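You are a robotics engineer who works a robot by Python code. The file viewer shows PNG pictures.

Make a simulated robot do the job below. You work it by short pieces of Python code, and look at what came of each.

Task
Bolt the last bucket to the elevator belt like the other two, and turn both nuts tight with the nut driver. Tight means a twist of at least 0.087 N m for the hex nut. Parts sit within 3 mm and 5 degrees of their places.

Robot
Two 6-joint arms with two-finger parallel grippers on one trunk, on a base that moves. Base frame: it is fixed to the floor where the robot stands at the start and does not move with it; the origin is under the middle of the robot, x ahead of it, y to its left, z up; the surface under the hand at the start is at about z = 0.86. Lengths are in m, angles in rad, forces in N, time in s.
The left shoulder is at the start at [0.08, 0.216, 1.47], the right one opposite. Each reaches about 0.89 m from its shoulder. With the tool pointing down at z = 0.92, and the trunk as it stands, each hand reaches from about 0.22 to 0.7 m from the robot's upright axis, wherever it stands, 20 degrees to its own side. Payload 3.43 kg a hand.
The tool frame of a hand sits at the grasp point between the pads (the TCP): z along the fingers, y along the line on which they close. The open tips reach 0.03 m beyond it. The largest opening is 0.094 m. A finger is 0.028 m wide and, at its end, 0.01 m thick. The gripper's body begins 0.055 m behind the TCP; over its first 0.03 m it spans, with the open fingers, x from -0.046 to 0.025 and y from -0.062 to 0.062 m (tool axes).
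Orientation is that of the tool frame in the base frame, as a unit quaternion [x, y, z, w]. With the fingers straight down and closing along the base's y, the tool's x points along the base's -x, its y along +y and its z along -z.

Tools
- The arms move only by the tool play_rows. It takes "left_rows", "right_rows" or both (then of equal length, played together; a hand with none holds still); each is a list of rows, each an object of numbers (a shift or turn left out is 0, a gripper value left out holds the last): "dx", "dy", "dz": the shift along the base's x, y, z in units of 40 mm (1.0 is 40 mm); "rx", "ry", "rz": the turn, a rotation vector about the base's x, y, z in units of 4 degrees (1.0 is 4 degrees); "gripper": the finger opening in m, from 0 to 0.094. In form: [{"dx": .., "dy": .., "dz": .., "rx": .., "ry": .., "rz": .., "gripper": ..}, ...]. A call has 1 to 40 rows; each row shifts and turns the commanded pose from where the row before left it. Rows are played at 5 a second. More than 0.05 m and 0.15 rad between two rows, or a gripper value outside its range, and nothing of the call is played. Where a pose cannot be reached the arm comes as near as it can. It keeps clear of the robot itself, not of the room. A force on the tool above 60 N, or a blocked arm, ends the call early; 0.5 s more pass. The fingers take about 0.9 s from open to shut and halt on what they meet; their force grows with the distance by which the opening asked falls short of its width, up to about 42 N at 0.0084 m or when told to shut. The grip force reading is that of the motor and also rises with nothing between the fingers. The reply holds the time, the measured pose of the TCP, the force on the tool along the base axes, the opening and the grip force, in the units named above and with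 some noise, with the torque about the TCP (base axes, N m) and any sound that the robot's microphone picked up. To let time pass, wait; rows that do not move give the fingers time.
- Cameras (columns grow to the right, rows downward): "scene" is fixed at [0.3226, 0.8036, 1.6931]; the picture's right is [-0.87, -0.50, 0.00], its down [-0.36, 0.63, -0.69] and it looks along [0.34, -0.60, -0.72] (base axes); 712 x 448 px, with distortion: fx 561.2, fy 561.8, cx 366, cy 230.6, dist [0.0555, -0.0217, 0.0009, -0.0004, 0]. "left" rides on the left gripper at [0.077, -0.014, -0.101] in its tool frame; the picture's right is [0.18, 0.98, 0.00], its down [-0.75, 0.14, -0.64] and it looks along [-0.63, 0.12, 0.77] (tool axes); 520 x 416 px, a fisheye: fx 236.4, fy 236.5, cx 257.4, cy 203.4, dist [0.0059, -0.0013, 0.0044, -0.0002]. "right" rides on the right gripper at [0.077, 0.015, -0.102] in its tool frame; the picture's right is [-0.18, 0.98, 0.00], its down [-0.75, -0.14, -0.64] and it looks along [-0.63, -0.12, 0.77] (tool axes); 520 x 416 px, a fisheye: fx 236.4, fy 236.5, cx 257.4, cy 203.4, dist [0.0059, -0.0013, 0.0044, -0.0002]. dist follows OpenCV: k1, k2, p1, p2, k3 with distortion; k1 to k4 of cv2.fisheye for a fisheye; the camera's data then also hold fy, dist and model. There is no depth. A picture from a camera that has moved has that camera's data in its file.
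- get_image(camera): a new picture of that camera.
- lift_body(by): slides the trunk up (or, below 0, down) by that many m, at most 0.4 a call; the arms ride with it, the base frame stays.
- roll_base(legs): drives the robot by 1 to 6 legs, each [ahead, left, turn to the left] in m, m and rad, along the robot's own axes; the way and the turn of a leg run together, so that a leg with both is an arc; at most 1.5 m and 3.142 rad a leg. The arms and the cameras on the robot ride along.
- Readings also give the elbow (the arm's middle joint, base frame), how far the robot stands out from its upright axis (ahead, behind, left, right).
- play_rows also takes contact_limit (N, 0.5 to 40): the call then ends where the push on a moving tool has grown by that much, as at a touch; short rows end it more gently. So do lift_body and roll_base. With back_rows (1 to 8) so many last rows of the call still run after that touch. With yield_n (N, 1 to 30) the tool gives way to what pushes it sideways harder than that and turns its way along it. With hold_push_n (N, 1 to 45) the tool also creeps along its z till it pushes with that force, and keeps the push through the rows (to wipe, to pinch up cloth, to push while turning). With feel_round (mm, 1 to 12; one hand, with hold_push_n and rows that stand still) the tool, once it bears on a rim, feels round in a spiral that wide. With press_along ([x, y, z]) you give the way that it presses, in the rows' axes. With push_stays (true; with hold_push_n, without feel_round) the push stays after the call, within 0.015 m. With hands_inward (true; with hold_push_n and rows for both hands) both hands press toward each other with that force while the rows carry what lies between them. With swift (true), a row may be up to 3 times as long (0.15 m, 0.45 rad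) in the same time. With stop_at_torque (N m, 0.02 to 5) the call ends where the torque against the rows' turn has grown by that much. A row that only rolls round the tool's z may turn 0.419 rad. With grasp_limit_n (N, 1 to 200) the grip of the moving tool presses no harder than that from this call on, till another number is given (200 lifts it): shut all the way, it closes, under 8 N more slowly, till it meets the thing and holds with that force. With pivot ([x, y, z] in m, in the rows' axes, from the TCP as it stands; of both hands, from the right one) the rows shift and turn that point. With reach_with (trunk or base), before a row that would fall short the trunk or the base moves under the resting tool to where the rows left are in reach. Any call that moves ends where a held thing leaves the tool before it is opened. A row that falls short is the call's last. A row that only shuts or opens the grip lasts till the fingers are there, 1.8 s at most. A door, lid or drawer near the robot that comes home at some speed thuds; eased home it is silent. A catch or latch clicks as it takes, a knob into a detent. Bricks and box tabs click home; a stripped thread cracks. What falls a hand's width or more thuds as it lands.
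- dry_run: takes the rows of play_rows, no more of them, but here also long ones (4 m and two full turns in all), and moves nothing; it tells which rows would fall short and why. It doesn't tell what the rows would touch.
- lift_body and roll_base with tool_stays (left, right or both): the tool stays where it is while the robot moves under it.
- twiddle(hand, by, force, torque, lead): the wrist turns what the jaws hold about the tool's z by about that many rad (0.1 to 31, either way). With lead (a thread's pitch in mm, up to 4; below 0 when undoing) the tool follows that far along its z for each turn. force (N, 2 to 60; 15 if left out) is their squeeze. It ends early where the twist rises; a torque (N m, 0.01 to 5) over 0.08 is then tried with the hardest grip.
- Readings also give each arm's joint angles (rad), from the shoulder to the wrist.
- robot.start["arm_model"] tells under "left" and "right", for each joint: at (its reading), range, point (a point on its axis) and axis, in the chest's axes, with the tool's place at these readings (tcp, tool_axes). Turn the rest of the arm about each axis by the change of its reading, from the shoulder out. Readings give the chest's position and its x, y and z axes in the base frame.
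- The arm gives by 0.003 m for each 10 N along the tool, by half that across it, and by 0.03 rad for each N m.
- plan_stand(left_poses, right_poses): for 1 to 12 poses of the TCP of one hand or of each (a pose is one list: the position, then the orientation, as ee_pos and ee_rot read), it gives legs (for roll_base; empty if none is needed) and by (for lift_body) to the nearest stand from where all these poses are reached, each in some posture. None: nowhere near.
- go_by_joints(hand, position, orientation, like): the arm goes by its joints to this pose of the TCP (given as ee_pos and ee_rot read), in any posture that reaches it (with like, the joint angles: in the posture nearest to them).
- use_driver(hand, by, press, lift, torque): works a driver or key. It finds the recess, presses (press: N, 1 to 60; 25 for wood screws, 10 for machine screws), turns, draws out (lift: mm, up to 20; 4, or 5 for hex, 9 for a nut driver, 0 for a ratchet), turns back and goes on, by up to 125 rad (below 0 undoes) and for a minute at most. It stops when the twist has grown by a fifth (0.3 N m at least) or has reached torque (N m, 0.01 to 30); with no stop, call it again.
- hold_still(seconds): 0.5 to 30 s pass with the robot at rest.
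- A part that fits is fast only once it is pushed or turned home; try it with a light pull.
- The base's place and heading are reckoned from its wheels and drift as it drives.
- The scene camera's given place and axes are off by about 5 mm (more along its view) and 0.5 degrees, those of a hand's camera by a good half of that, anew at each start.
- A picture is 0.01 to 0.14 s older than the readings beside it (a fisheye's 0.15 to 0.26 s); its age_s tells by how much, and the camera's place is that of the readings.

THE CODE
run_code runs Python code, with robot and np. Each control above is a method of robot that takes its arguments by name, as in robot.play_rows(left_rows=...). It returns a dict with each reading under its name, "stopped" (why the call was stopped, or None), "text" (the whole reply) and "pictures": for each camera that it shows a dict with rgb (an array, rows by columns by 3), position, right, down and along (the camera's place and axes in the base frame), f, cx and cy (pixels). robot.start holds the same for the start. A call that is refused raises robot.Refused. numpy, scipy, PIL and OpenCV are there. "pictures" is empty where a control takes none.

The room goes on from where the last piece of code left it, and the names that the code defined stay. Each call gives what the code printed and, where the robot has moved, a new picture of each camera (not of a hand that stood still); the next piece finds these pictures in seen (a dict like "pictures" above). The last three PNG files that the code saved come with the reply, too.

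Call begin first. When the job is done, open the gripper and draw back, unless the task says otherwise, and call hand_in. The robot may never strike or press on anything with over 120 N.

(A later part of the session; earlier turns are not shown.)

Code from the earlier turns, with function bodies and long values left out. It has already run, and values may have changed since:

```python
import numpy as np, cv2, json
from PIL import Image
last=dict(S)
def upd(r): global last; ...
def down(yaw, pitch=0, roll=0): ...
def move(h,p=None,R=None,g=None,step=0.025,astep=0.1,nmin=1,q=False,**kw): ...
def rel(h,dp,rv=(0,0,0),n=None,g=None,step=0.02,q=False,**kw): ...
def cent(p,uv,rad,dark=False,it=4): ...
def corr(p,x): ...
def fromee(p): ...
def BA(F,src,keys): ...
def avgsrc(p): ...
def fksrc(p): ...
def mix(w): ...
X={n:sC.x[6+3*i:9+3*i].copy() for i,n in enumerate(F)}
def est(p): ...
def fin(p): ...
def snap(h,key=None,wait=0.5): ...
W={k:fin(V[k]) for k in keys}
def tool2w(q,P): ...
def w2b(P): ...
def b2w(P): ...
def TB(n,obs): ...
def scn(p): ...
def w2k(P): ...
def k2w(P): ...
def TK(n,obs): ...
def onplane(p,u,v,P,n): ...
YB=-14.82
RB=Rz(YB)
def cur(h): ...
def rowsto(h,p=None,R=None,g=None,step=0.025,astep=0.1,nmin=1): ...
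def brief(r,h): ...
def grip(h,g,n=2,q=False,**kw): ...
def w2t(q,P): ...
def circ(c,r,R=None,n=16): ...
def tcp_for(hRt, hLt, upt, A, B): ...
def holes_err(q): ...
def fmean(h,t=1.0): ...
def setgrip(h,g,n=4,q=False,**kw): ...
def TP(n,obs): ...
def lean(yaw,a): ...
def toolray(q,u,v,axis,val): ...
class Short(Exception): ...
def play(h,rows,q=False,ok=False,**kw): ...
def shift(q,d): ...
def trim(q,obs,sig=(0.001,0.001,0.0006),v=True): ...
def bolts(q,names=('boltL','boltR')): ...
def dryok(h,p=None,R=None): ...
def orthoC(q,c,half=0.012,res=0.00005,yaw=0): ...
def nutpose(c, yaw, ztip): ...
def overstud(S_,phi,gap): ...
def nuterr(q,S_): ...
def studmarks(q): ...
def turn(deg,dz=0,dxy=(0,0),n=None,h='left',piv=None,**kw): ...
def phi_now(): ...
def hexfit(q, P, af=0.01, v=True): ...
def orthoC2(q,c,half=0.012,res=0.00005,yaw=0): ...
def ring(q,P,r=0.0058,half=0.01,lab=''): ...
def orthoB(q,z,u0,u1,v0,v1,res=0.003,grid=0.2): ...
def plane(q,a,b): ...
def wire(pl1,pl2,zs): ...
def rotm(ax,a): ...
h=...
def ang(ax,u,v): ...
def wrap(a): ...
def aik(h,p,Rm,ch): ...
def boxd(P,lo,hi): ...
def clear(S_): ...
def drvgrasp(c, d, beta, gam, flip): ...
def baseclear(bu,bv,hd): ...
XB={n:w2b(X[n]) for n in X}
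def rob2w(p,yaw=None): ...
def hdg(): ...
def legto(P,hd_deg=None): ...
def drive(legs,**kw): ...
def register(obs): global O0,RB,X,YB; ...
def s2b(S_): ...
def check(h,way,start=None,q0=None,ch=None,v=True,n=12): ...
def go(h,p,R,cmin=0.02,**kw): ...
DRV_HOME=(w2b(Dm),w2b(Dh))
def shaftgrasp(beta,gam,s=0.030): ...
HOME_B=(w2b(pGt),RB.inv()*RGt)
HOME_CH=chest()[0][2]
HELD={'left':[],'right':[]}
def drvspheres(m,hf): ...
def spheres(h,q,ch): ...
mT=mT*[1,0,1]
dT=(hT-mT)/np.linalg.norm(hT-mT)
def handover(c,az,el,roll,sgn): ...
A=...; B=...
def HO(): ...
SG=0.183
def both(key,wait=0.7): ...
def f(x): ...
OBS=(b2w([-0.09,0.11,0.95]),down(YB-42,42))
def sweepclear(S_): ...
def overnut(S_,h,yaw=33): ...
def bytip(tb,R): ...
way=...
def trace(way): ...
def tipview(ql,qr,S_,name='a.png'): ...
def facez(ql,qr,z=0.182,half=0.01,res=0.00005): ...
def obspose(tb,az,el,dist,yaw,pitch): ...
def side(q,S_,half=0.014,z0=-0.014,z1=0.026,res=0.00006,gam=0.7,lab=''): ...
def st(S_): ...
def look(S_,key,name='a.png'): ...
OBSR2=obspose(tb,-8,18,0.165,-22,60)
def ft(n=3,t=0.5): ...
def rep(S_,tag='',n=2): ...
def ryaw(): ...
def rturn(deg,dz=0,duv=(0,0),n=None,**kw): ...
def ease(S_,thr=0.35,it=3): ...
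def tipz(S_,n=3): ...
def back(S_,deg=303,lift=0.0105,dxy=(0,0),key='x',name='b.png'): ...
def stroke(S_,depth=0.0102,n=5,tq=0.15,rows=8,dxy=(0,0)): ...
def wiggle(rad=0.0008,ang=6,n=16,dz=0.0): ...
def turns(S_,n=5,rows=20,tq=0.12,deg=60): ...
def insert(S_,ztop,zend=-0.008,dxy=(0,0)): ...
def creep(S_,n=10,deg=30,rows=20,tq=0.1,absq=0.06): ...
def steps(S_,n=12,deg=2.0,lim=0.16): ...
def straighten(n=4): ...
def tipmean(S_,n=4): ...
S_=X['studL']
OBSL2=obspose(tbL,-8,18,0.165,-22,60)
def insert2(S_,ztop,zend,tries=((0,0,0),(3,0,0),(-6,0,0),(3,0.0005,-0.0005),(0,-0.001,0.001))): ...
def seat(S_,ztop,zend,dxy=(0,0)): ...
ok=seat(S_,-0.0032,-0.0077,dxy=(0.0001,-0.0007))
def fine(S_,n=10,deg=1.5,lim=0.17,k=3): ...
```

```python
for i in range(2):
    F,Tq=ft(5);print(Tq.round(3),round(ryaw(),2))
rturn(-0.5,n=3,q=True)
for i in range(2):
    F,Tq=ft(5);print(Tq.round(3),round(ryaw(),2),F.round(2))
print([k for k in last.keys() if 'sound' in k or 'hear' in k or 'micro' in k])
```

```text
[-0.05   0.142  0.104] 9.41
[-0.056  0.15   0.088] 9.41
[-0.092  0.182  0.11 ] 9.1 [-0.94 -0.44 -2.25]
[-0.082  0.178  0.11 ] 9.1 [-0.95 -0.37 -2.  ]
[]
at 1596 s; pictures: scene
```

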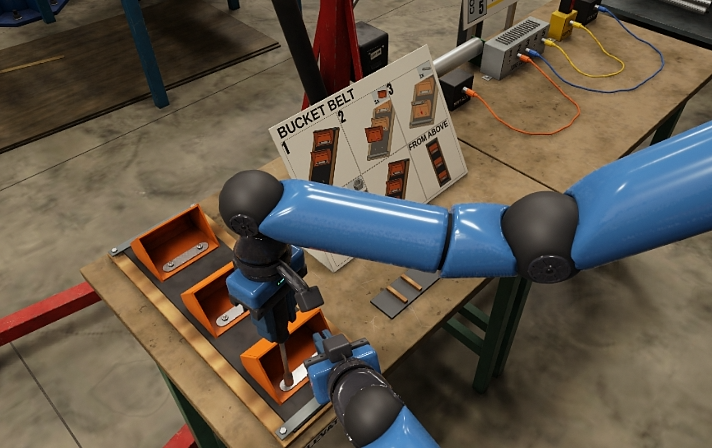

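```python
print([k for k in last.keys()][27:])
K0=set(last.keys())
def fine2(S_,n=10,deg=2.0,k=3,hard=0.2):
    out=[];hi=0
    for i in range(n):
        if last['right_joint angles'][6]+np.radians(deg)>2.93: break
        rturn(-(deg if not hi else 0.7),n=3,q=True)
        F,Tq=ft(k);out.append('%.1f:%.3f'%(ryaw(),Tq[2]))
        hi=hi+1 if Tq[2]>hard else 0
        if hi>=2 or Tq[2]>0.3 or set(last.keys())-K0: break
    print(' '.join(out),st(S_),F.round(2),set(last.keys())-K0);return Tq[2]
fine2(S_,20);
```

```text
["left joints allow a turn about the tool's z of", 'taken', 'left_mean force', 'right_mean force', "right joints allow a turn about the tool's z of", 'stopped in row 9 (left hand)', 'right hand out of reach, approached as far as the arm can', 'stopped in row 8 (left hand)', 'stopped in row 6 (left hand)', 'stopped in row 10 (left hand)', 'stopped in row 12 (left hand)', 'turned', 'stopped in row 8 (right hand)', 'stopped in row 7 (right hand)', 'stopped in row 3 (right hand)', 'stopped in row 14 (right hand)']
7.0:0.177 4.9:0.060 3.2:0.170 1.5:0.230 0.9:0.137 -1.7:0.180 -3.5:0.190 -5.8:0.133 -7.7:0.157 -9.9:0.153 -12.1:0.087 -14.0:0.153 -16.2:0.217 -16.8:0.120 -18.4:0.213 -19.6:0.063 -21.3:0.237 -21.5:0.500 tip [ 1.33 -1.03 -7.75] yaw -21.5 tilt [-0.33  0.05] [-2.4  -1.08 -2.29] set()
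at 1642 s; pictures: scene, right
```

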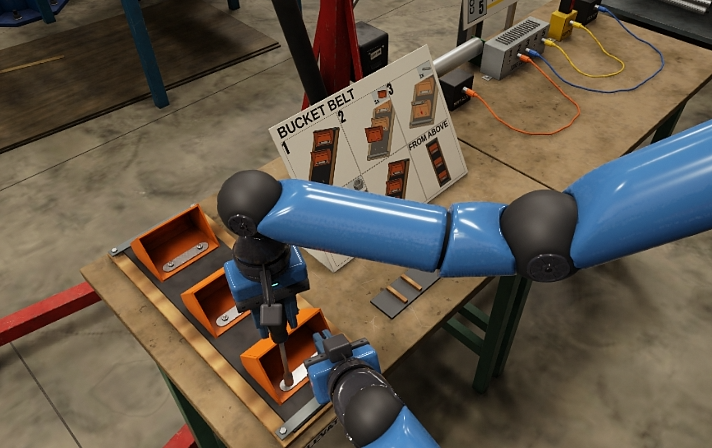

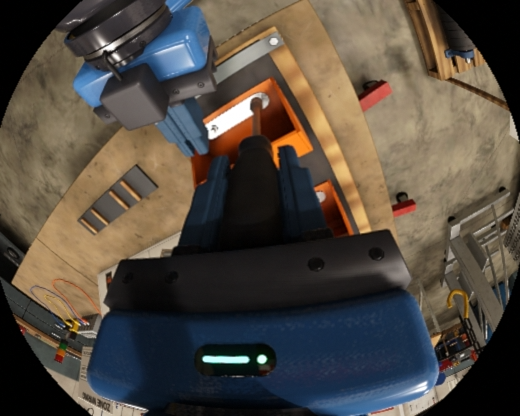

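```python
rturn(1.2,n=2,q=True);rep(S_,'unload',3)
rturn(1.5,n=2,q=True);rep(S_,'unload',3)
ease(S_,0.45,1)
r=rel('right',[0,0,0.019],n=10,contact_limit=10)
ql,qr=look(S_,'v17','b.png')
ims=[side(W[k+'l'],SS,half=0.009,z0=-0.014,z1=0.004,res=0.00004,gam=0.55,lab=k)[0] for k,SS in (('v15',S_),('v17',S_),('v17',X['studR']))]
Image.fromarray(np.hstack(ims)).save('a.png')
print(set(last.keys())-K0)
```

```text
unload tip [ 0.83  0.07 -7.18] yaw -21.0 tilt [-0.07  0.34] F [-1.47 -0.24 -4.79] T [-0.11   0.223  0.12 ] q7 1.01
unload tip [ 0.44  0.49 -7.08] yaw -19.6 tilt [0.2  0.25] F [-1.39 -0.46 -1.09] T [-0.083  0.183 -0.007] q7 0.98
eased [-1.04 -0.48] tip [ 0.24  0.36 -7.42] yaw -19.5 tilt [0.2  0.25]
right t1651.7 pos [0.6586 0.4638 1.0875] z [ 0.003  0.003 -1.   ] y [0.558 0.83  0.004] F [-0.4, 0.7, -1.0] T [-0.04, -0.01, 0.02] op 0.0302 gf 42.0 stop: None
tip [ 1.23  0.52 10.98] yaw -19.1 tilt [0.14 0.2 ] F [-0.22, -0.14, -1.11]
set()
at 1652 s; pictures: scene, right, b.png, a.png
```

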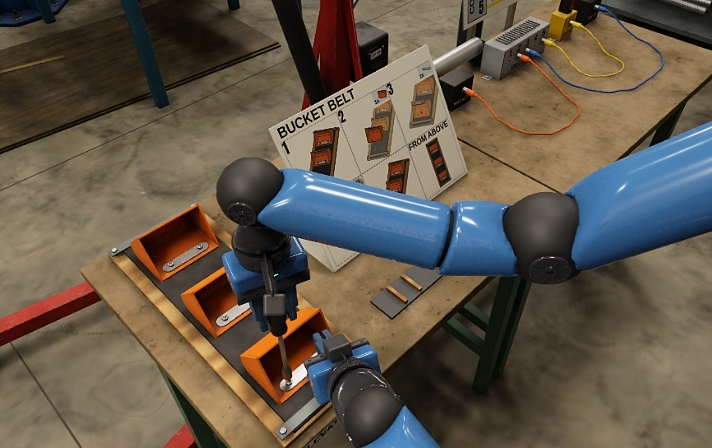

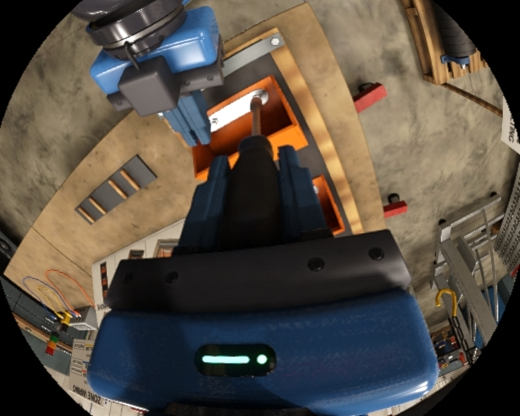

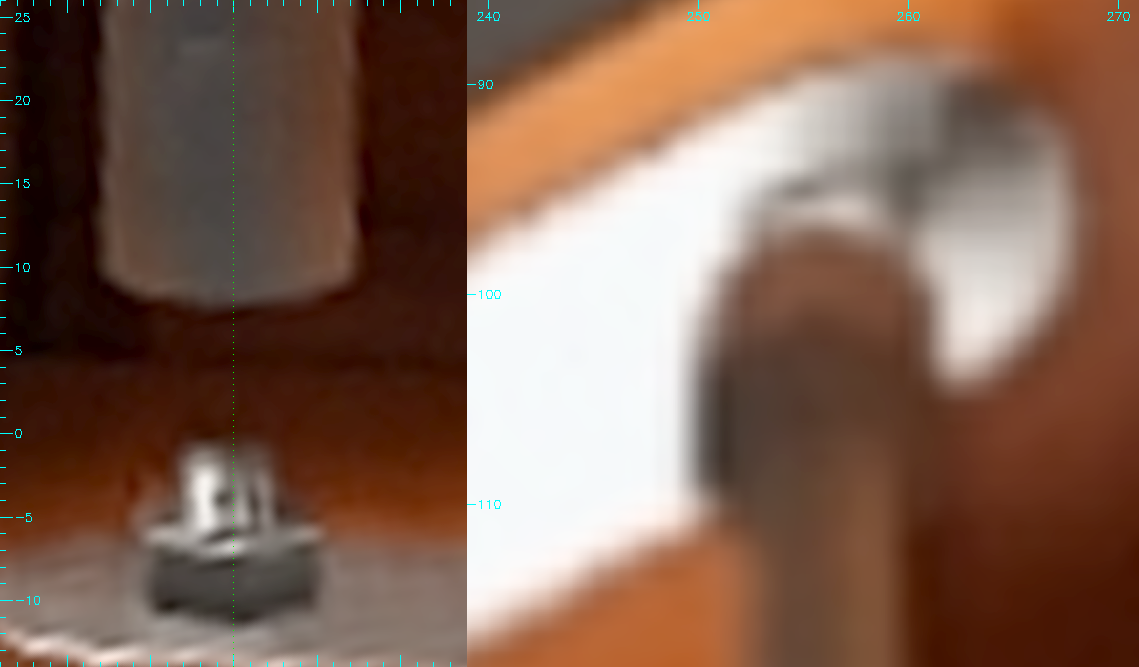

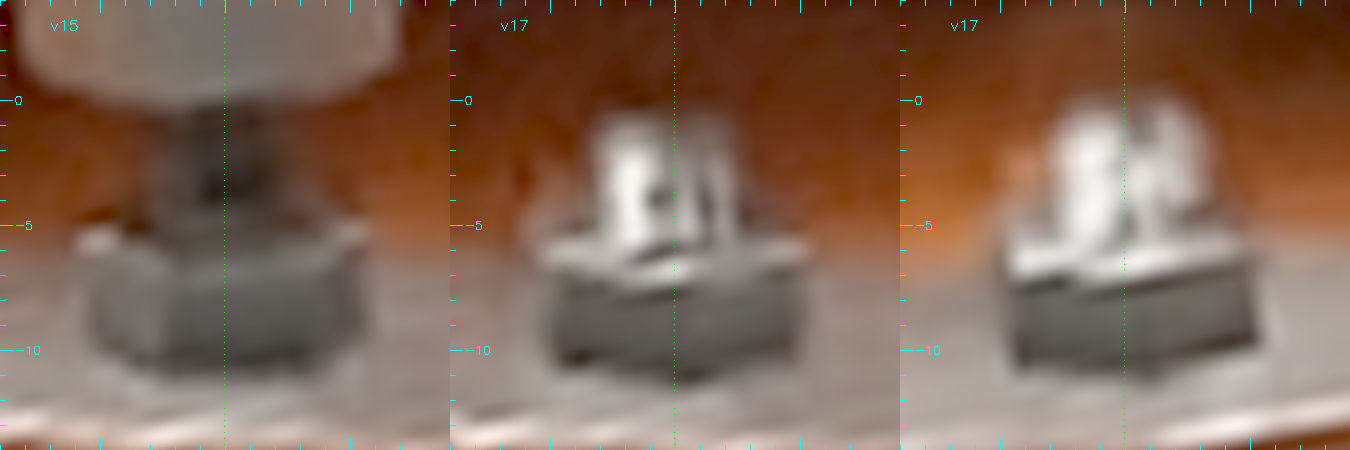

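```python
go('left',*OBSR2,cmin=0.0,step=0.01,q=True)
S_=X['studR'];NR=S_+RB.apply([0.0002,0.0006,0])
go('right',*overnut(NR,0.011,yaw=20.5),cmin=-1,step=0.008,astep=0.08,q=True)
move('right',*overnut(NR,0.003,yaw=20.5),step=0.004,q=True)
ql,qr=look(S_,'w0')
print(tipmean(S_)*1000)
```

```text
margin 1.04 jump 0.04 clear board/buckets/bench [0.256 0.036 0.09 ] q [-0.47 -0.03  0.    1.47  0.01 -0.39 -0.01]
  margin 0.14 jump 0.07 clear board/buckets/bench [ 0.2   -0.009  0.044] q [-0.47  0.63  0.    1.23 -0.   -1.87  0.2 ]
tip [0.27 0.76 2.8 ] yaw 20.3 tilt [ 0.11 -0.11] F [-0.32, -0.01, -1.61]
[0.3119 0.741  2.8658]
at 1660 s; pictures: scene, right, left, a.png
```

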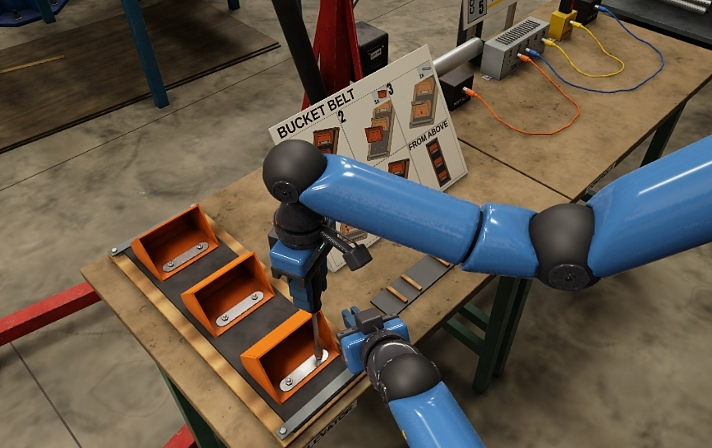

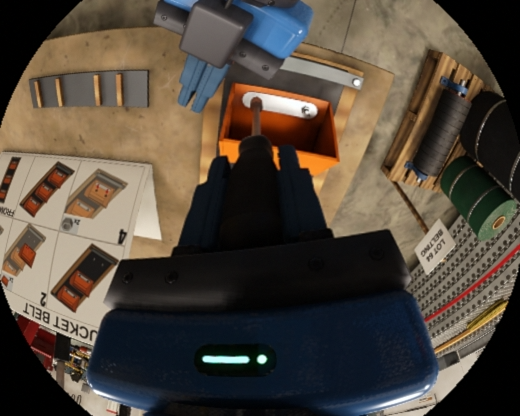

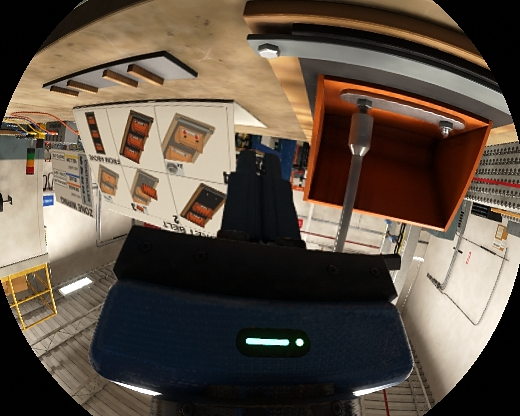

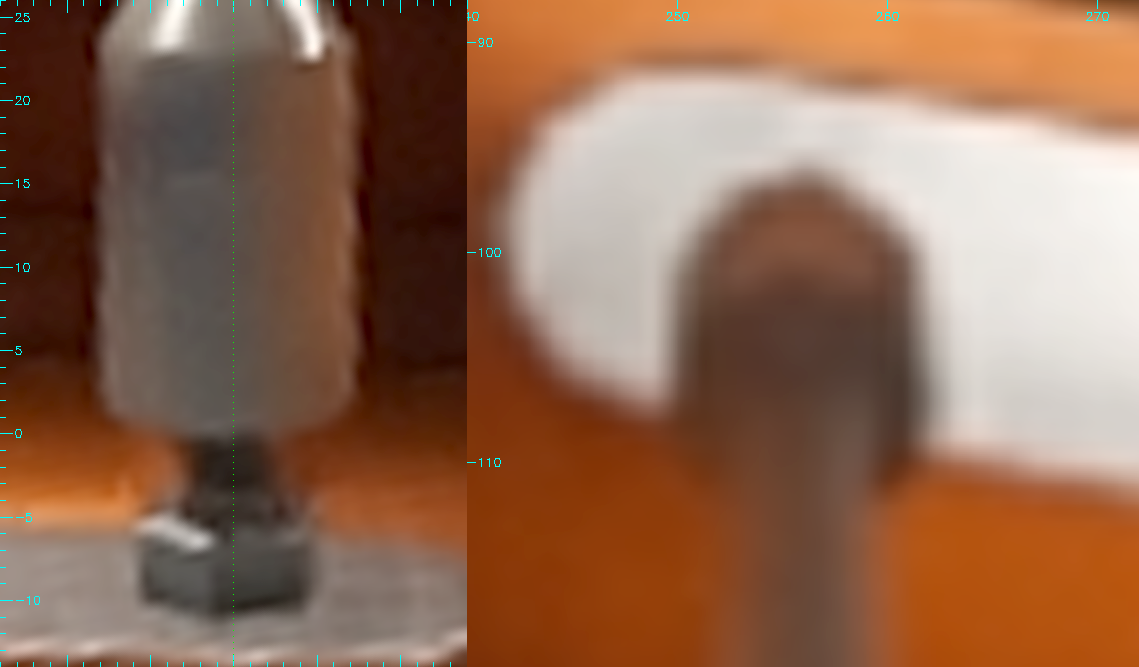

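```python
rturn(3,n=1,q=True)
ok=seat(S_,-0.0042,-0.0080);print(ok)
look(S_,'w1')
if ok:
    ease(S_,0.45,1)
    fine2(S_,14,deg=2.0,hard=0.2)
```

```text
right t1665.2 pos [0.6425 0.404  1.0732] z [ 0.001 -0.002 -1.   ] y [-0.15   0.989 -0.002] F [-0.5, -0.6, -0.9] T [0.01, 0.04, -0.02] op 0.0301 gf 42.6 stop: stopped in row 14 (right hand): the force on the tool changed by as much as was asked; the commanded pose now lies on the row's line, as far along as the tool got
   >> stopped in row 14 (right hand): the force on the tool changed by as much as was asked; the commanded pose now lies on the row's line, as far along as the tool got
stopped at -2.818656784301876
  wig z -4.3 F [ 0.21 -0.63 -0.92] tip [ 0.36  0.44 -3.64] yaw 23.6 tilt [ 0.05 -0.23]
  wig z -5.1 F [ 0.33 -0.22 -1.27] tip [-0.3  0.2 -4.4] yaw 23.6 tilt [ 0.09 -0.35]
  wig z -5.9 F [ 0.16 -0.66 -0.9 ] tip [-0.03  1.45 -4.66] yaw 23.7 tilt [ 0.26 -0.21]
  wig z -6.7 F [ 0.44 -0.65 -1.1 ] tip [ 0.07  1.55 -5.95] yaw 23.5 tilt [ 0.24 -0.36]
  wig z -7.5 F [ 0.56 -0.9  -1.2 ] tip [ 0.4   1.93 -5.54] yaw 23.8 tilt [ 0.25 -0.33]
in tip [ 0.21  0.89 -7.21] yaw 23.7 tilt [ 0.26 -0.46] F [-0.18 -1.55  3.14] T [-0.235 -0.01   0.03 ] q7 0.14
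True
tip [ 0.17  0.88 -7.21] yaw 23.7 tilt [ 0.26 -0.46] F [-0.28, -1.36, 2.61]
eased [ 0.02 -1.33] tip [-0.13  1.32 -7.73] yaw 23.7 tilt [ 0.17 -0.05]
21.8:0.033 20.0:0.143 17.7:0.090 16.5:0.407 tip [ 0.66  0.57 -7.3 ] yaw 16.5 tilt [ 0.28 -0.03] [ 0.31 -0.17  3.03] set()
at 1706 s; pictures: scene, right, a.png
```

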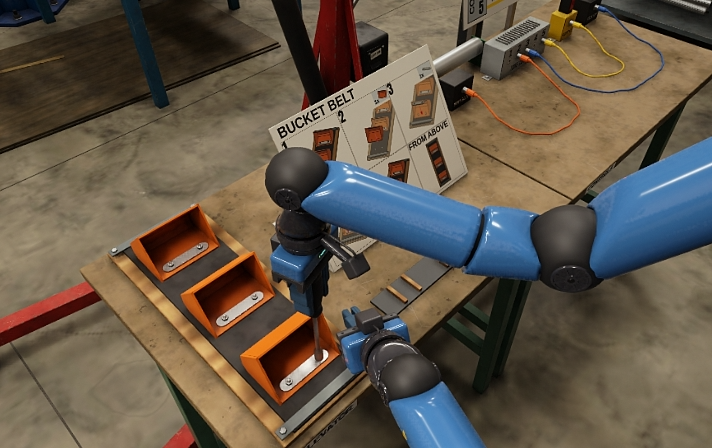

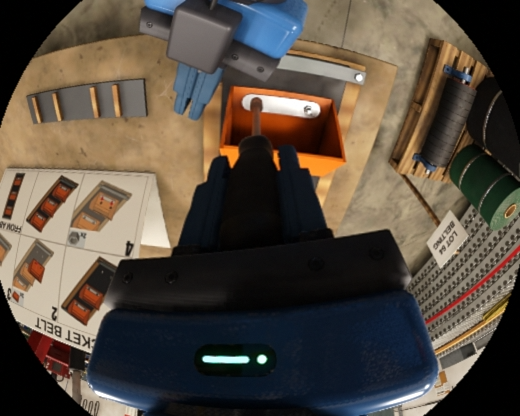

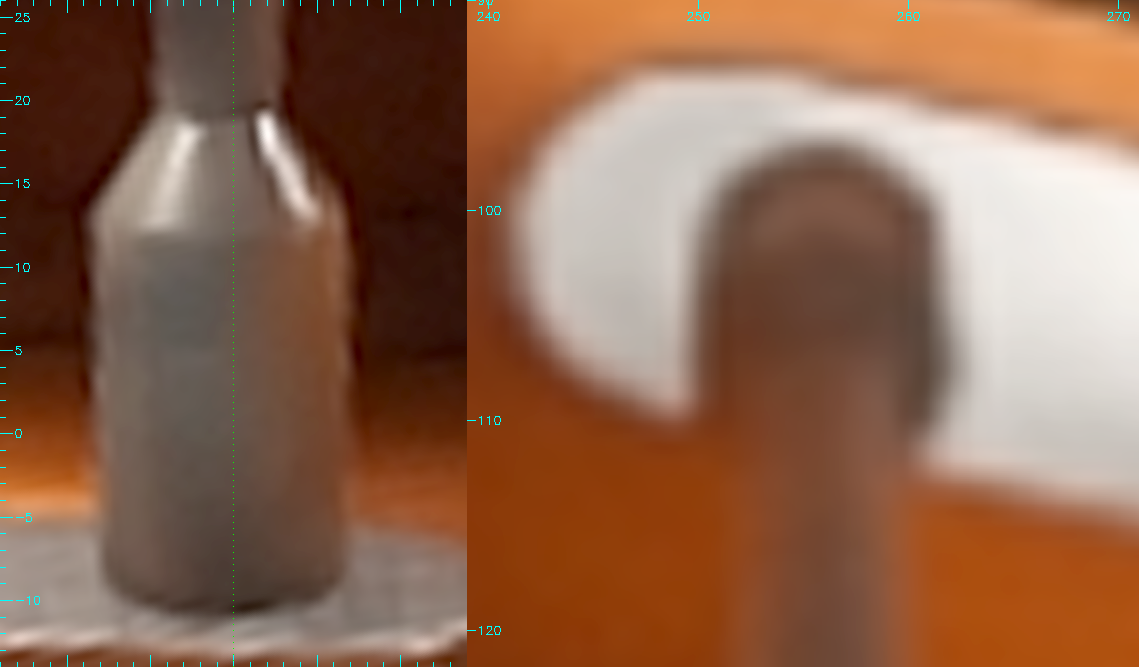

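```python
for i in range(4):
    F,Tq=ft(5);print(Tq.round(3),round(ryaw(),2),F.round(2))
print(set(last.keys())-K0)
```

```text
[ 0.036 -0.11   0.372] 16.53 [ 0.34 -0.13  3.23]
[ 0.064 -0.056  0.404] 16.54 [ 0.31 -0.09  3.21]
[ 0.066 -0.078  0.378] 16.54 [ 0.12 -0.03  3.28]
[ 0.042 -0.11   0.374] 16.54 [ 0.22 -0.12  3.29]
set()
at 1717 s; pictures: scene
```

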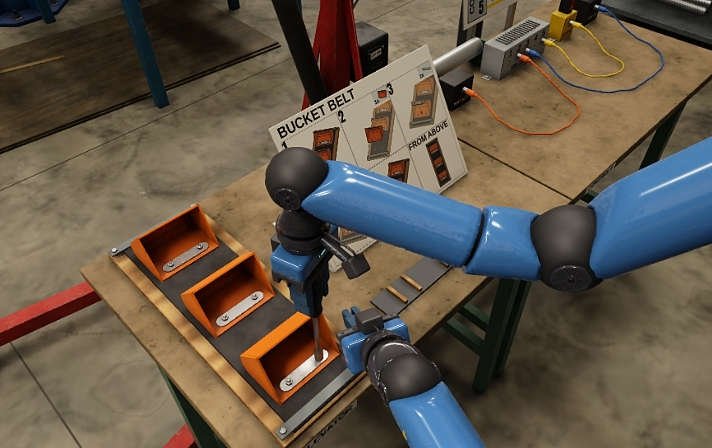

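```python
TXT=[]
_upd=upd
def upd(r):
    for l in r['text'].split('\n'):
        if ':' not in l or l.split(':')[0] not in K0: TXT.append((r.get('time'),l))
    return _upd(r)
rturn(1.5,n=2,q=True);rep(S_,'unload',3)
rturn(2,n=2,q=True);rep(S_,'unload',3)
rturn(2,n=2,q=True);rep(S_,'unload',3)
r=rel('right',[0,0,0.019],n=10,contact_limit=10,q=True)
ql,qr=look(S_,'w2','b.png')
S_=X['studL'];NL=S_+RB.apply([0.0005,0.0006,0])
go('right',*overnut(NL,0.011,yaw=-19),cmin=-1,step=0.008,astep=0.08,q=True)
go('left',*OBSL2,cmin=0.0,step=0.01,q=True)
move('right',*overnut(NL,0.003,yaw=-19),step=0.004,q=True)
ql,qr=look(S_,'w3')
print(tipmean(S_)*1000,TXT[-5:])
```

```text
unload tip [ 0.41  0.5  -7.26] yaw 17.3 tilt [ 0.13 -0.27] F [0.07 0.33 0.94] T [-0.003 -0.037  0.067] q7 0.26
unload tip [ 0.42  1.31 -6.81] yaw 18.9 tilt [ 0.05 -0.12] F [-0.26  0.07  0.92] T [ 0.01   0.037 -0.027] q7 0.23
unload tip [-0.77  0.16 -7.4 ] yaw 20.9 tilt [-0.11  0.14] F [0.63 0.17 0.85] T [ 0.023 -0.053  0.013] q7 0.19
tip [ 0.43  0.34 10.59] yaw 20.9 tilt [ 0.25 -0.23] F [-0.27, -0.18, -1.1]
  margin 0.15 jump 0.07 clear board/buckets/bench [ 0.203 -0.009  0.044] q [-0.56  0.76  0.    1.01  0.   -1.77  0.97]
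  margin 1.05 jump 0.04 clear board/buckets/bench [0.258 0.036 0.09 ] q [-0.29 -0.08  0.    1.52  0.39 -0.43 -0.45]
tip [0.38 1.14 2.75] yaw -18.8 tilt [0.02 0.23] F [0.26, 0.04, -0.91]
[0.3998 1.1465 2.7864] [(None, 'taken'), (None, 'taken'), (None, 'taken'), (None, 'taken')]
at 1735 s; pictures: scene, right, left, b.png, a.png
```

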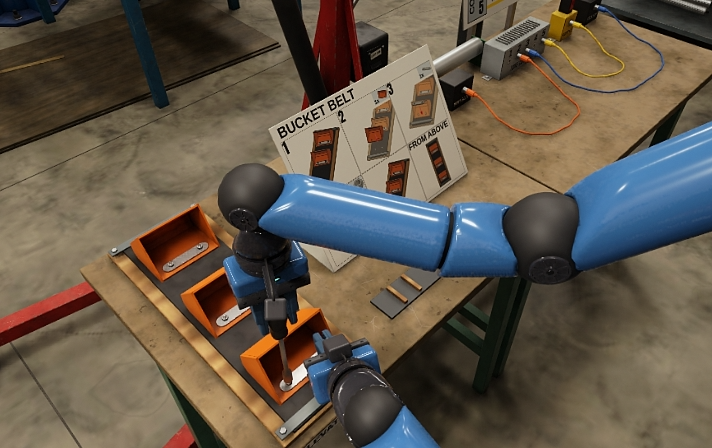

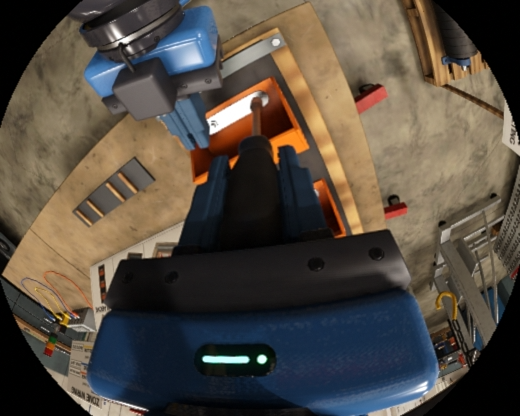

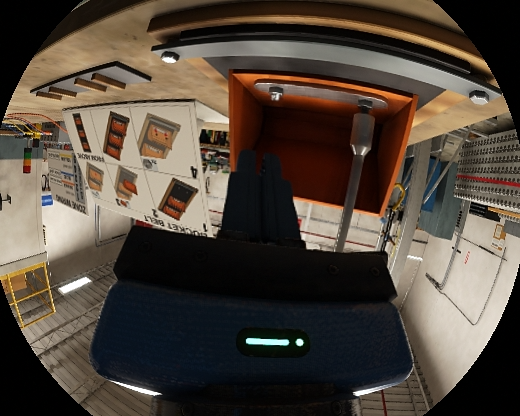

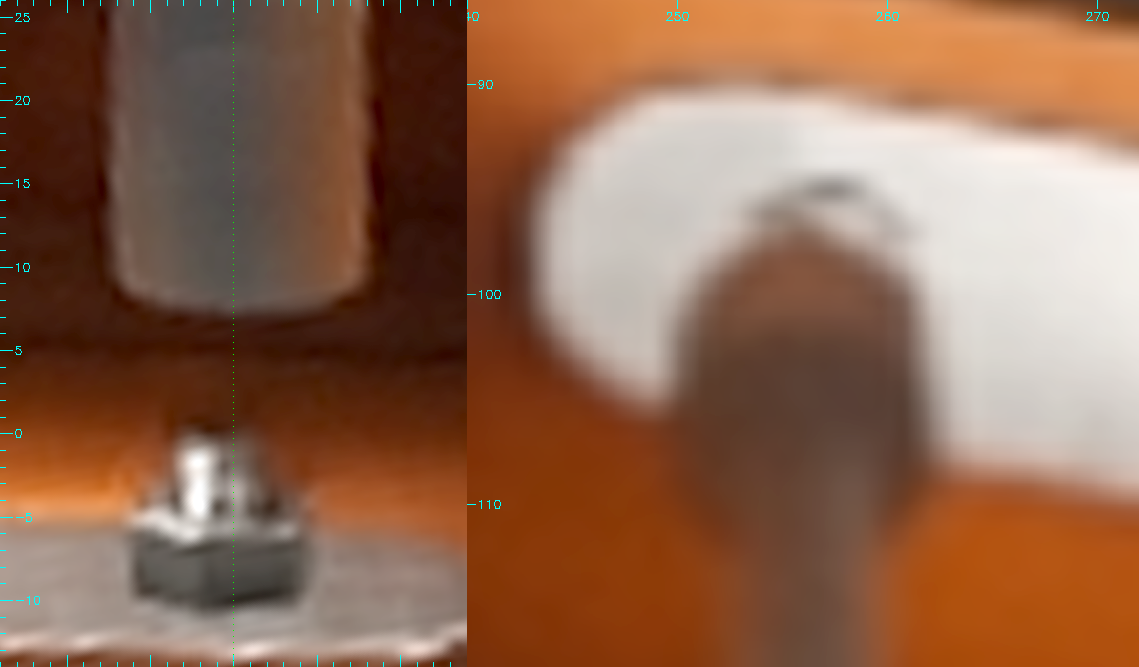

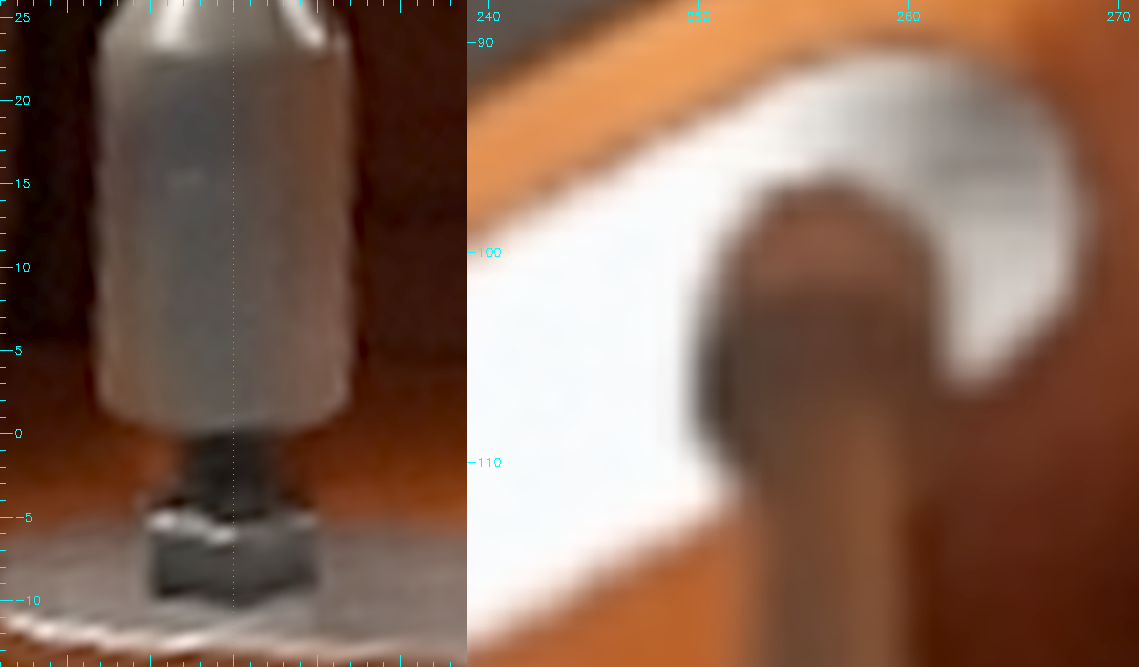

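```python
rturn(-2.5,n=1,q=True)
ok=seat(S_,-0.0036,-0.0078,dxy=(0,-0.0004));print(ok)
look(S_,'w4')
if ok:
    ease(S_,0.45,1)
    fine2(S_,12,deg=1.5,hard=0.22)
    for i in range(3):
        F,Tq=ft(4);print(Tq.round(3),round(ryaw(),2),F.round(2))
print([t for t in TXT if t[1]!='taken'])
```

```text
right t1740.8 pos [0.6576 0.4635 1.073 ] z [-0.002  0.004 -1.   ] y [0.592 0.806 0.002] F [-0.8, 0.8, -0.6] T [-0.01, 0.04, 0.03] op 0.0301 gf 41.5 stop: stopped in row 17 (right hand): the force on the tool changed by as much as was asked; the commanded pose now lies on the row's line, as far along as the tool got
   >> stopped in row 17 (right hand): the force on the tool changed by as much as was asked; the commanded pose now lies on the row's line, as far along as the tool got
stopped at -2.989467571878235
  wig z -3.7 F [-0.1   0.04  1.24] tip [ 0.73  0.98 -3.36] yaw -21.5 tilt [0.01 0.31]
  wig z -3.7 F [-0.07  0.16  0.59] tip [ 1.09  0.76 -3.  ] yaw -21.5 tilt [-0.14  0.18]
  wig z -4.5 F [0.09 0.02 0.83] tip [ 1.18  0.31 -3.12] yaw -21.5 tilt [0.17 0.01]
  wig z -3.7 F [-0.4   0.04 -0.51] tip [ 0.01  0.54 -3.88] yaw -21.7 tilt [-0.1  -0.03]
  wig z -4.5 F [-0.24 -0.24 -1.05] tip [-0.27 -0.22 -4.68] yaw -21.8 tilt [0.11 0.09]
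  wig z -5.3 F [-0.15 -1.11 -1.2 ] tip [-0.03  0.46 -4.43] yaw -21.9 tilt [ 0.2  -0.09]
  wig z -6.1 F [-0.82 -0.34 -1.16] tip [ 0.15 -0.05 -6.74] yaw -21.6 tilt [-0.2  0.1]
  wig z -6.9 F [ 0.21 -0.6  -1.02] tip [-0.6   1.19 -5.21] yaw -21.7 tilt [ 0.31 -0.01]
in tip [-0.69 -0.15 -8.01] yaw -21.7 tilt [0.08 0.02] F [-0.64 -0.03  0.17] T [-0.03   0.055 -0.005] q7 1.02
True
tip [-0.69 -0.15 -8.01] yaw -21.7 tilt [0.08 0.02] F [-0.32, 0.11, 0.38]
eased [-0.3  -0.17] tip [-0.69 -0.15 -8.01] yaw -21.7 tilt [0.08 0.02]
-22.9:0.063 tip [ 0.27  0.23 -7.46] yaw -22.9 tilt [0.34 0.35] [-0.37 -0.04  0.97] {'stopped in row 17 (right hand)'}
[-0.02  0.05  0.05] -22.91 [-0.44 -0.09  1.07]
[-0.003  0.045  0.073] -22.91 [-0.5  -0.11  0.9 ]
[-0.022  0.065  0.072] -22.91 [-0.18  0.08  0.92]
[(1740.8, "stopped in row 17 (right hand): the force on the tool changed by as much as was asked; the commanded pose now lies on the row's line, as far along as the tool got")]
at 1796 s; pictures: scene, right, a.png
```

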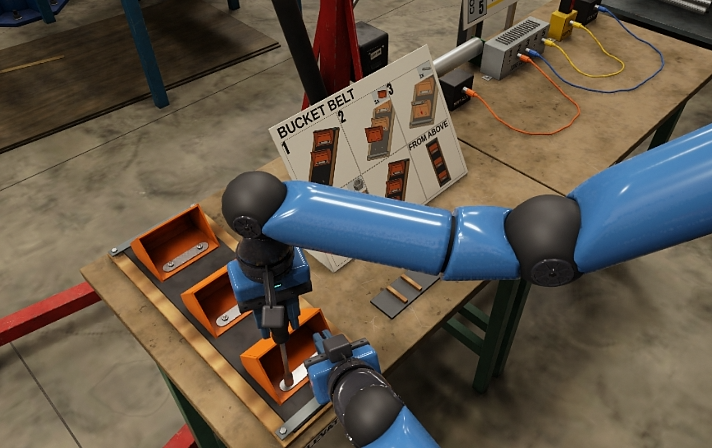

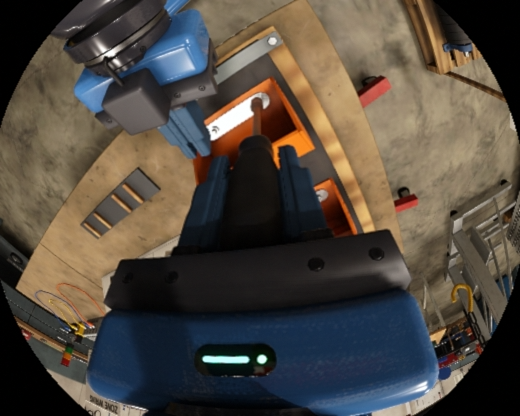

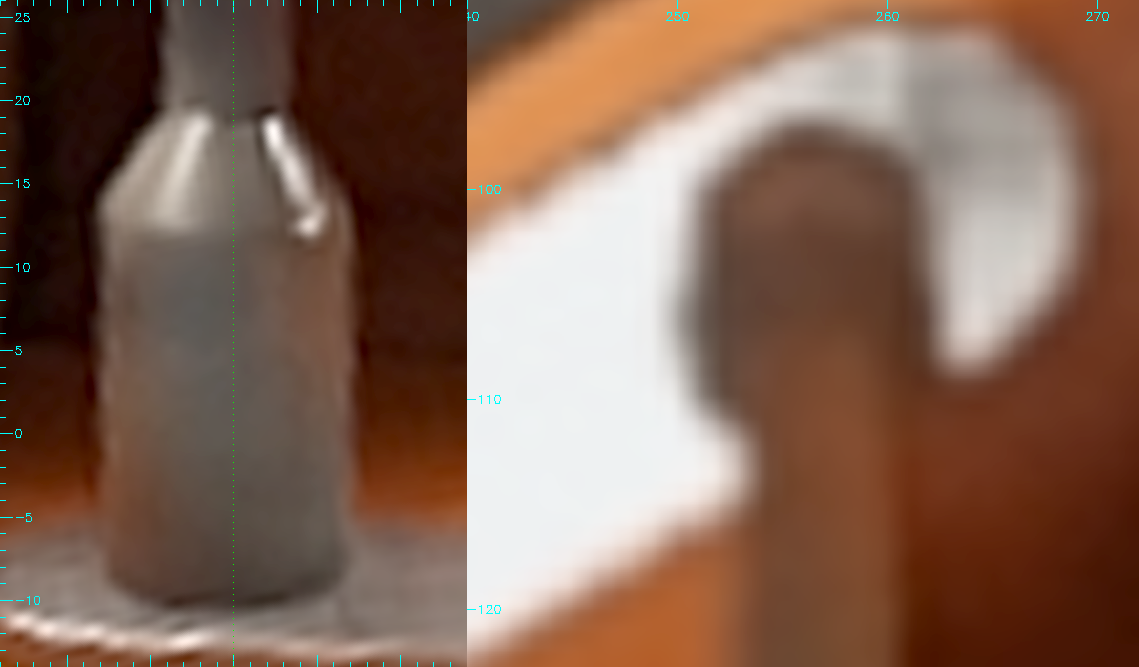

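```python
K0=set(last.keys())
fine2(S_,14,deg=1.5,hard=0.24)
for i in range(3):
    F,Tq=ft(4);print(Tq.round(3),round(ryaw(),2),F.round(2))
print([t for t in TXT if t[1]!='taken'][1:])
```

```text
-24.1:0.253 -24.3:0.440 tip [-0.29  0.19 -7.85] yaw -24.3 tilt [ 0.04 -0.1 ] [-0.93 -0.09  0.52] set()
[-0.075  0.062  0.425] -24.27 [-0.62 -0.04  0.7 ]
[-0.055  0.082  0.458] -24.27 [-0.56 -0.1   0.85]
[-0.068  0.075  0.442] -24.28 [-0.65 -0.08  0.71]
[]
at 1807 s; pictures: scene
```

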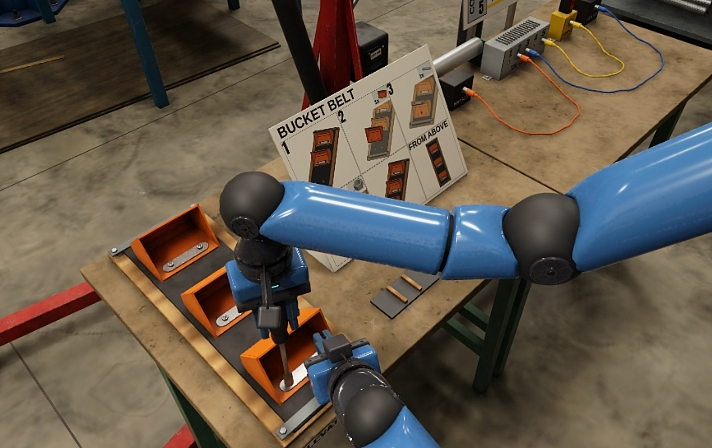

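```python
rturn(1.5,n=2,q=True);rep(S_,'unload',3)
rturn(1.2,n=2,q=True);rep(S_,'unload',3)
r=rel('right',[0,0,0.019],n=10,contact_limit=10,q=True)
ql,qr=look(S_,'w5','b.png')
ims=[side(ql,SS,half=0.009,z0=-0.014,z1=0.004,res=0.00004,gam=0.55)[0] for SS in (S_,X['studR'])]
Image.fromarray(np.hstack(ims)).save('a.png')
# left hand back and to the left
go('left',OBSL2[0]+RB.apply([-0.05,0,0.01]),OBSL2[1],cmin=0.0,step=0.012,q=True)
go('left',*OBS,cmin=0.0,step=0.015,q=True)
print([t for t in TXT if t[1]!='taken'][1:])
print(HOME_B,DRV_HOME,HOME_CH,mT,dT,SG,HELD.keys())
```

```text
unload tip [-0.03  0.83 -7.49] yaw -23.5 tilt [0.11 0.04] F [-0.42 -0.06  0.7 ] T [-0.037  0.103  0.097] q7 1.05
unload tip [ 0.21  0.14 -7.7 ] yaw -22.6 tilt [0.4  0.32] F [-0.34 -0.07  1.02] T [-0.01  0.06  0.  ] q7 1.04
tip [-0.19  0.51  9.66] yaw -22.5 tilt [0.31 0.21] F [-0.13, -0.23, -1.16]
  margin 0.88 jump 0.01 clear board/buckets/bench [0.285 0.04  0.094] q [-0.32 -0.21  0.    1.68  0.31 -0.44 -0.36]
  margin 0.80 jump 0.15 clear board/buckets/bench [0.331 0.077 0.12 ] q [ 0.21 -0.05  0.    1.62  0.66 -1.21 -1.15]
[]
(array([ 0.4159, -0.2431,  0.8963]), Rotation.from_matrix(array([[ 0.1924,  0.9811, -0.0192],
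                            [ 0.8438, -0.1754, -0.5071],
                            [-0.5009,  0.0814, -0.8617]]))) (array([ 0.4323, -0.168 ,  0.867 ]), array([ 0.4095, -0.2921,  0.8722])) 1.3236 [ 0.0812  0.     -0.0132] [-0.8846  0.      0.4663] 0.183 dict_keys(['left', 'right'])
at 1819 s; pictures: scene, right, left, b.png, a.png
```

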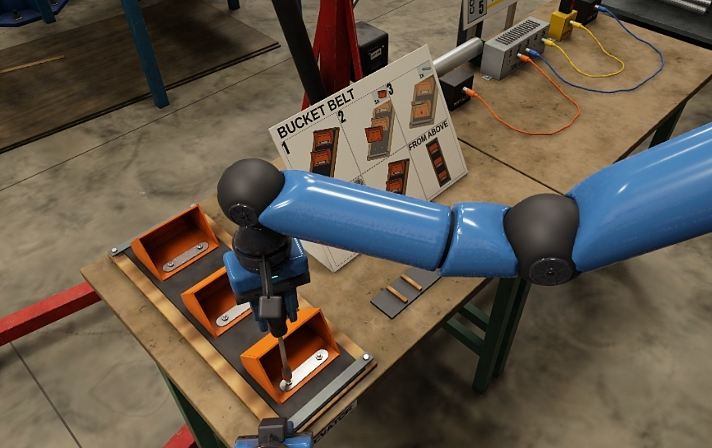

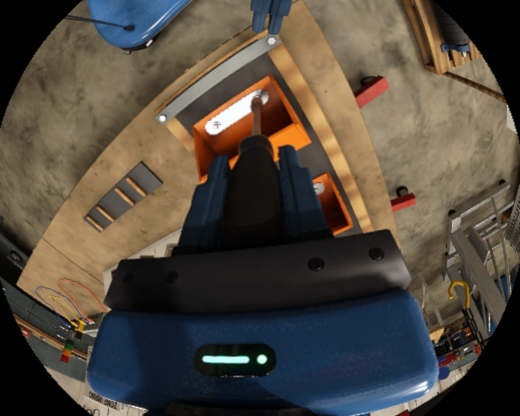

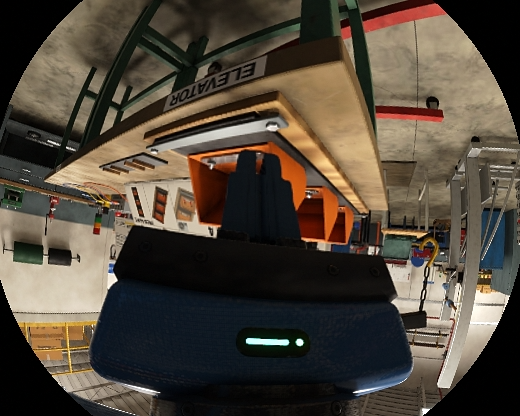

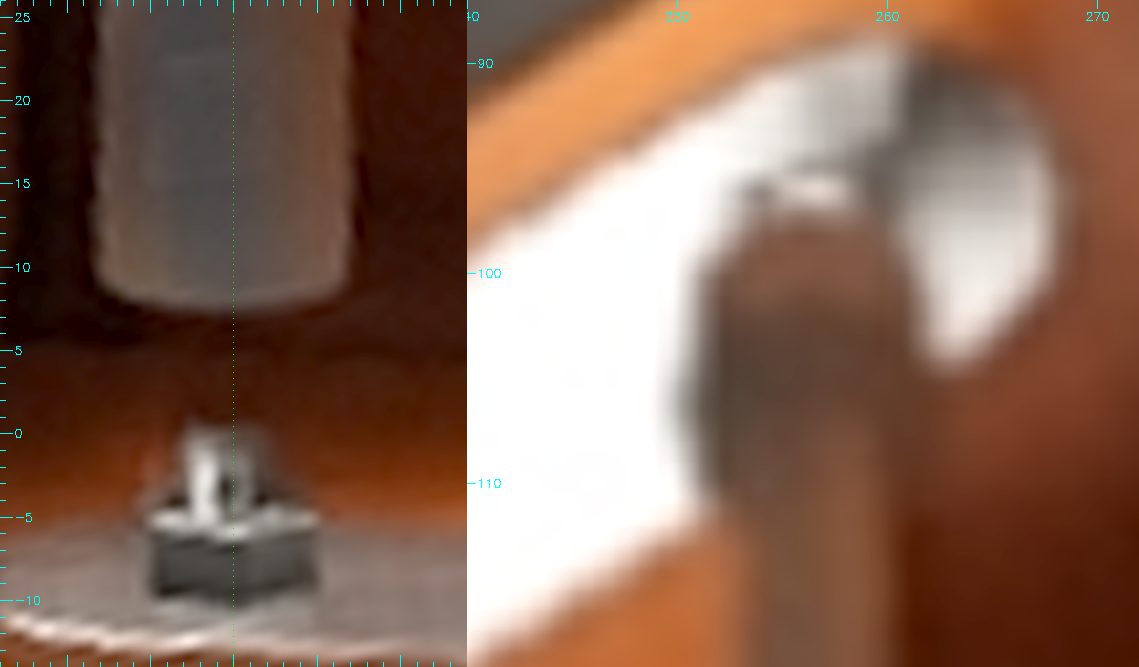

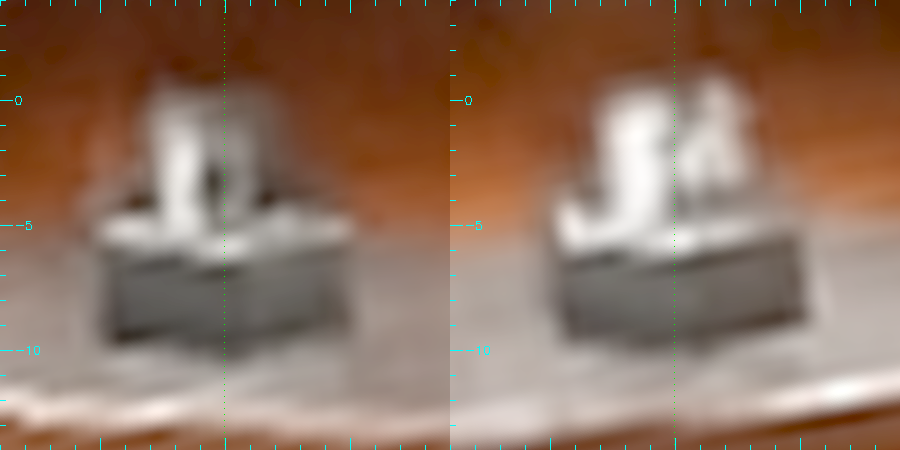

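```python
go('right',*overnut(X['studR']+RB.apply([-0.004,0,0]),0.016),cmin=-1,step=0.008,astep=0.08,q=True)
go('right',*way[2],cmin=-1,step=0.012,q=True)
go('right',*way[1],cmin=-1,step=0.015,q=True)
go('right',*way[0],q=True)
pL,RL,pR,RR,dH=HO()
print(w2b(pL),w2b(pR),dH,HELD)
check('right',[(pR,RR)])
print(last['right_joint angles'],last['left_joint angles'])
```

```text
margin 0.12 jump 0.09 clear board/buckets/bench [ 0.204 -0.009  0.044] q [-0.47  0.62  0.    1.27  0.   -1.89 -0.02]
  margin 0.07 jump 0.04 clear board/buckets/bench [ 0.203 -0.009  0.051] q [-0.49  0.44  0.    1.64 -0.   -1.94  0.  ]
  margin 0.07 jump 0.05 clear board/buckets/bench [ 0.225 -0.001  0.073] q [-0.48  0.16  0.    2.12  0.05 -1.91 -0.11]
  margin 0.12 jump 0.05 clear board/buckets/bench [0.26  0.035 0.116] q [-0.15 -0.13  0.    2.35  0.49 -1.58 -0.55]
[0.0411 0.0421 1.1442] [ 0.0282 -0.0642  1.16  ] [-0.467  -0.8155  0.342 ] {'left': [], 'right': [(np.float64(0.0), np.float64(0.0), np.float64(0.174), 0.009), (np.float64(0.0), np.float64(0.0), np.float64(0.122), 0.005), (np.float64(0.0), np.float64(0.0), np.float64(0.046999999999999986), 0.016), (np.float64(0.0), np.float64(0.0), np.float64(0.011999999999999983), 0.017), (np.float64(0.0), np.float64(0.0), np.float64(-0.027999999999999997), 0.017)]}
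  margin 0.26 jump 0.08 clear board/buckets/bench [0.2   0.072 0.171] q [-0.08  0.3   0.    1.57  1.09 -1.3  -0.16]
[-0.148, -0.131, 0.0, 2.356, 0.485, -1.578, -0.553] [0.208, -0.052, 0.0, 1.614, 0.66, -1.216, -1.154]
at 1827 s; pictures: scene, right
```

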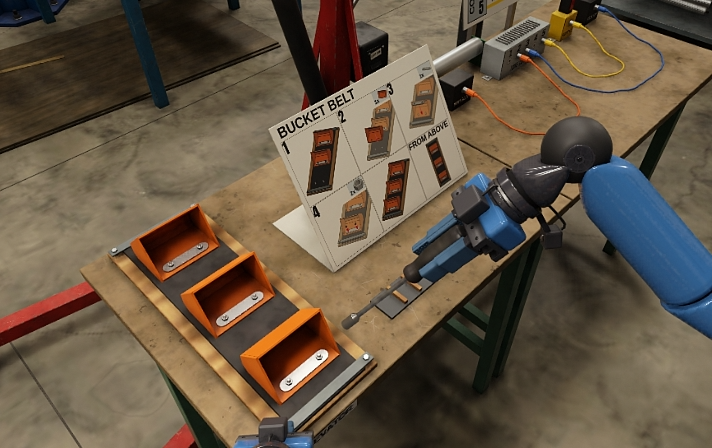

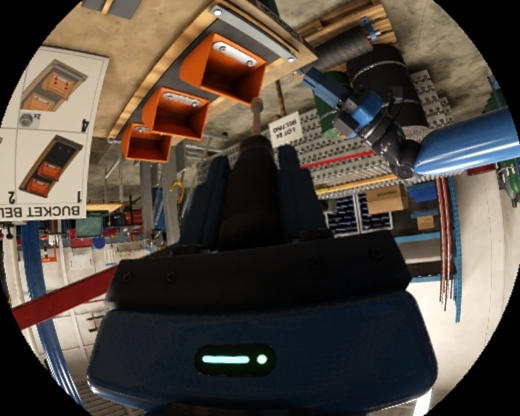

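```python
setgrip('left',0.094,5,q=True)
go('left',b2w([-0.06,0.05,1.02]),down(YB-15,22),cmin=0.01,q=True)
go('left',b2w([-0.0,0.0,1.02]),down(YB,15),cmin=0.005,q=True)
qa=snap('left','f0',0.7)
go('left',b2w([0.175,0.0,1.02]),down(YB,15),cmin=0.005,q=True)
qb=snap('left','f1',0.7)
print(XB)
du=XB['stud2R'][0]-XB['studR'][0]
A=orthoB(qa,0.884,-0.04,0.06,-0.085,0.085,res=0.00025,grid=0.02);B=orthoB(qb,0.884,-0.04+du,0.06+du,-0.085,0.085,res=0.00025,grid=5)
A2=orthoB(qa,0.965,-0.04,0.06,-0.085,0.085,res=0.00025,grid=0.02);B2=orthoB(qb,0.965,-0.04+du,0.06+du,-0.085,0.085,res=0.00025,grid=5)
h=min(A.shape[0],B.shape[0])
Image.fromarray(np.vstack([np.hstack([A[:h],A2[:h]]),np.hstack([B[:h],B2[:h]])])).save('a.png')
Image.fromarray(np.hstack([qa['rgb'],qb['rgb']])).save('b.png')
```

```text
margin 0.50 jump 0.09 clear board/buckets/bench [0.334 0.091 0.125] q [-0.18  0.08  0.    1.81  0.06 -1.51 -0.16]
  margin 0.44 jump 0.03 clear board/buckets/bench [0.247 0.095 0.199] q [-0.31  0.33  0.    1.49 -0.06 -1.57  0.21]
  margin -9.00 jump 0.20 clear board/buckets/bench [0.152 0.096 0.202] q [-0.26  0.9   0.    0.51 -0.05 -1.15  0.18]
Traceback (most recent call last):
  File "code156", line 6, in <module>
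    go('left',b2w([0.175,0.0,1.02]),down(YB,15),cmin=0.005,q=True)
    ~~^^^^^^^^^^^^^^^^^^^^^^^^^^^^^^^^^^^^^^^^^^^^^^^^^^^^^^^^^^^^
  File "code75", line 17, in go
    assert mm>0.0 and jump<0.8 and cl.min()>cmin,'path check'
           ^^^^^^^^^^^^^^^^^^^^^^^^^^^^^^^^^^^^^
AssertionError: path check
at 1833 s; pictures: scene, left
```

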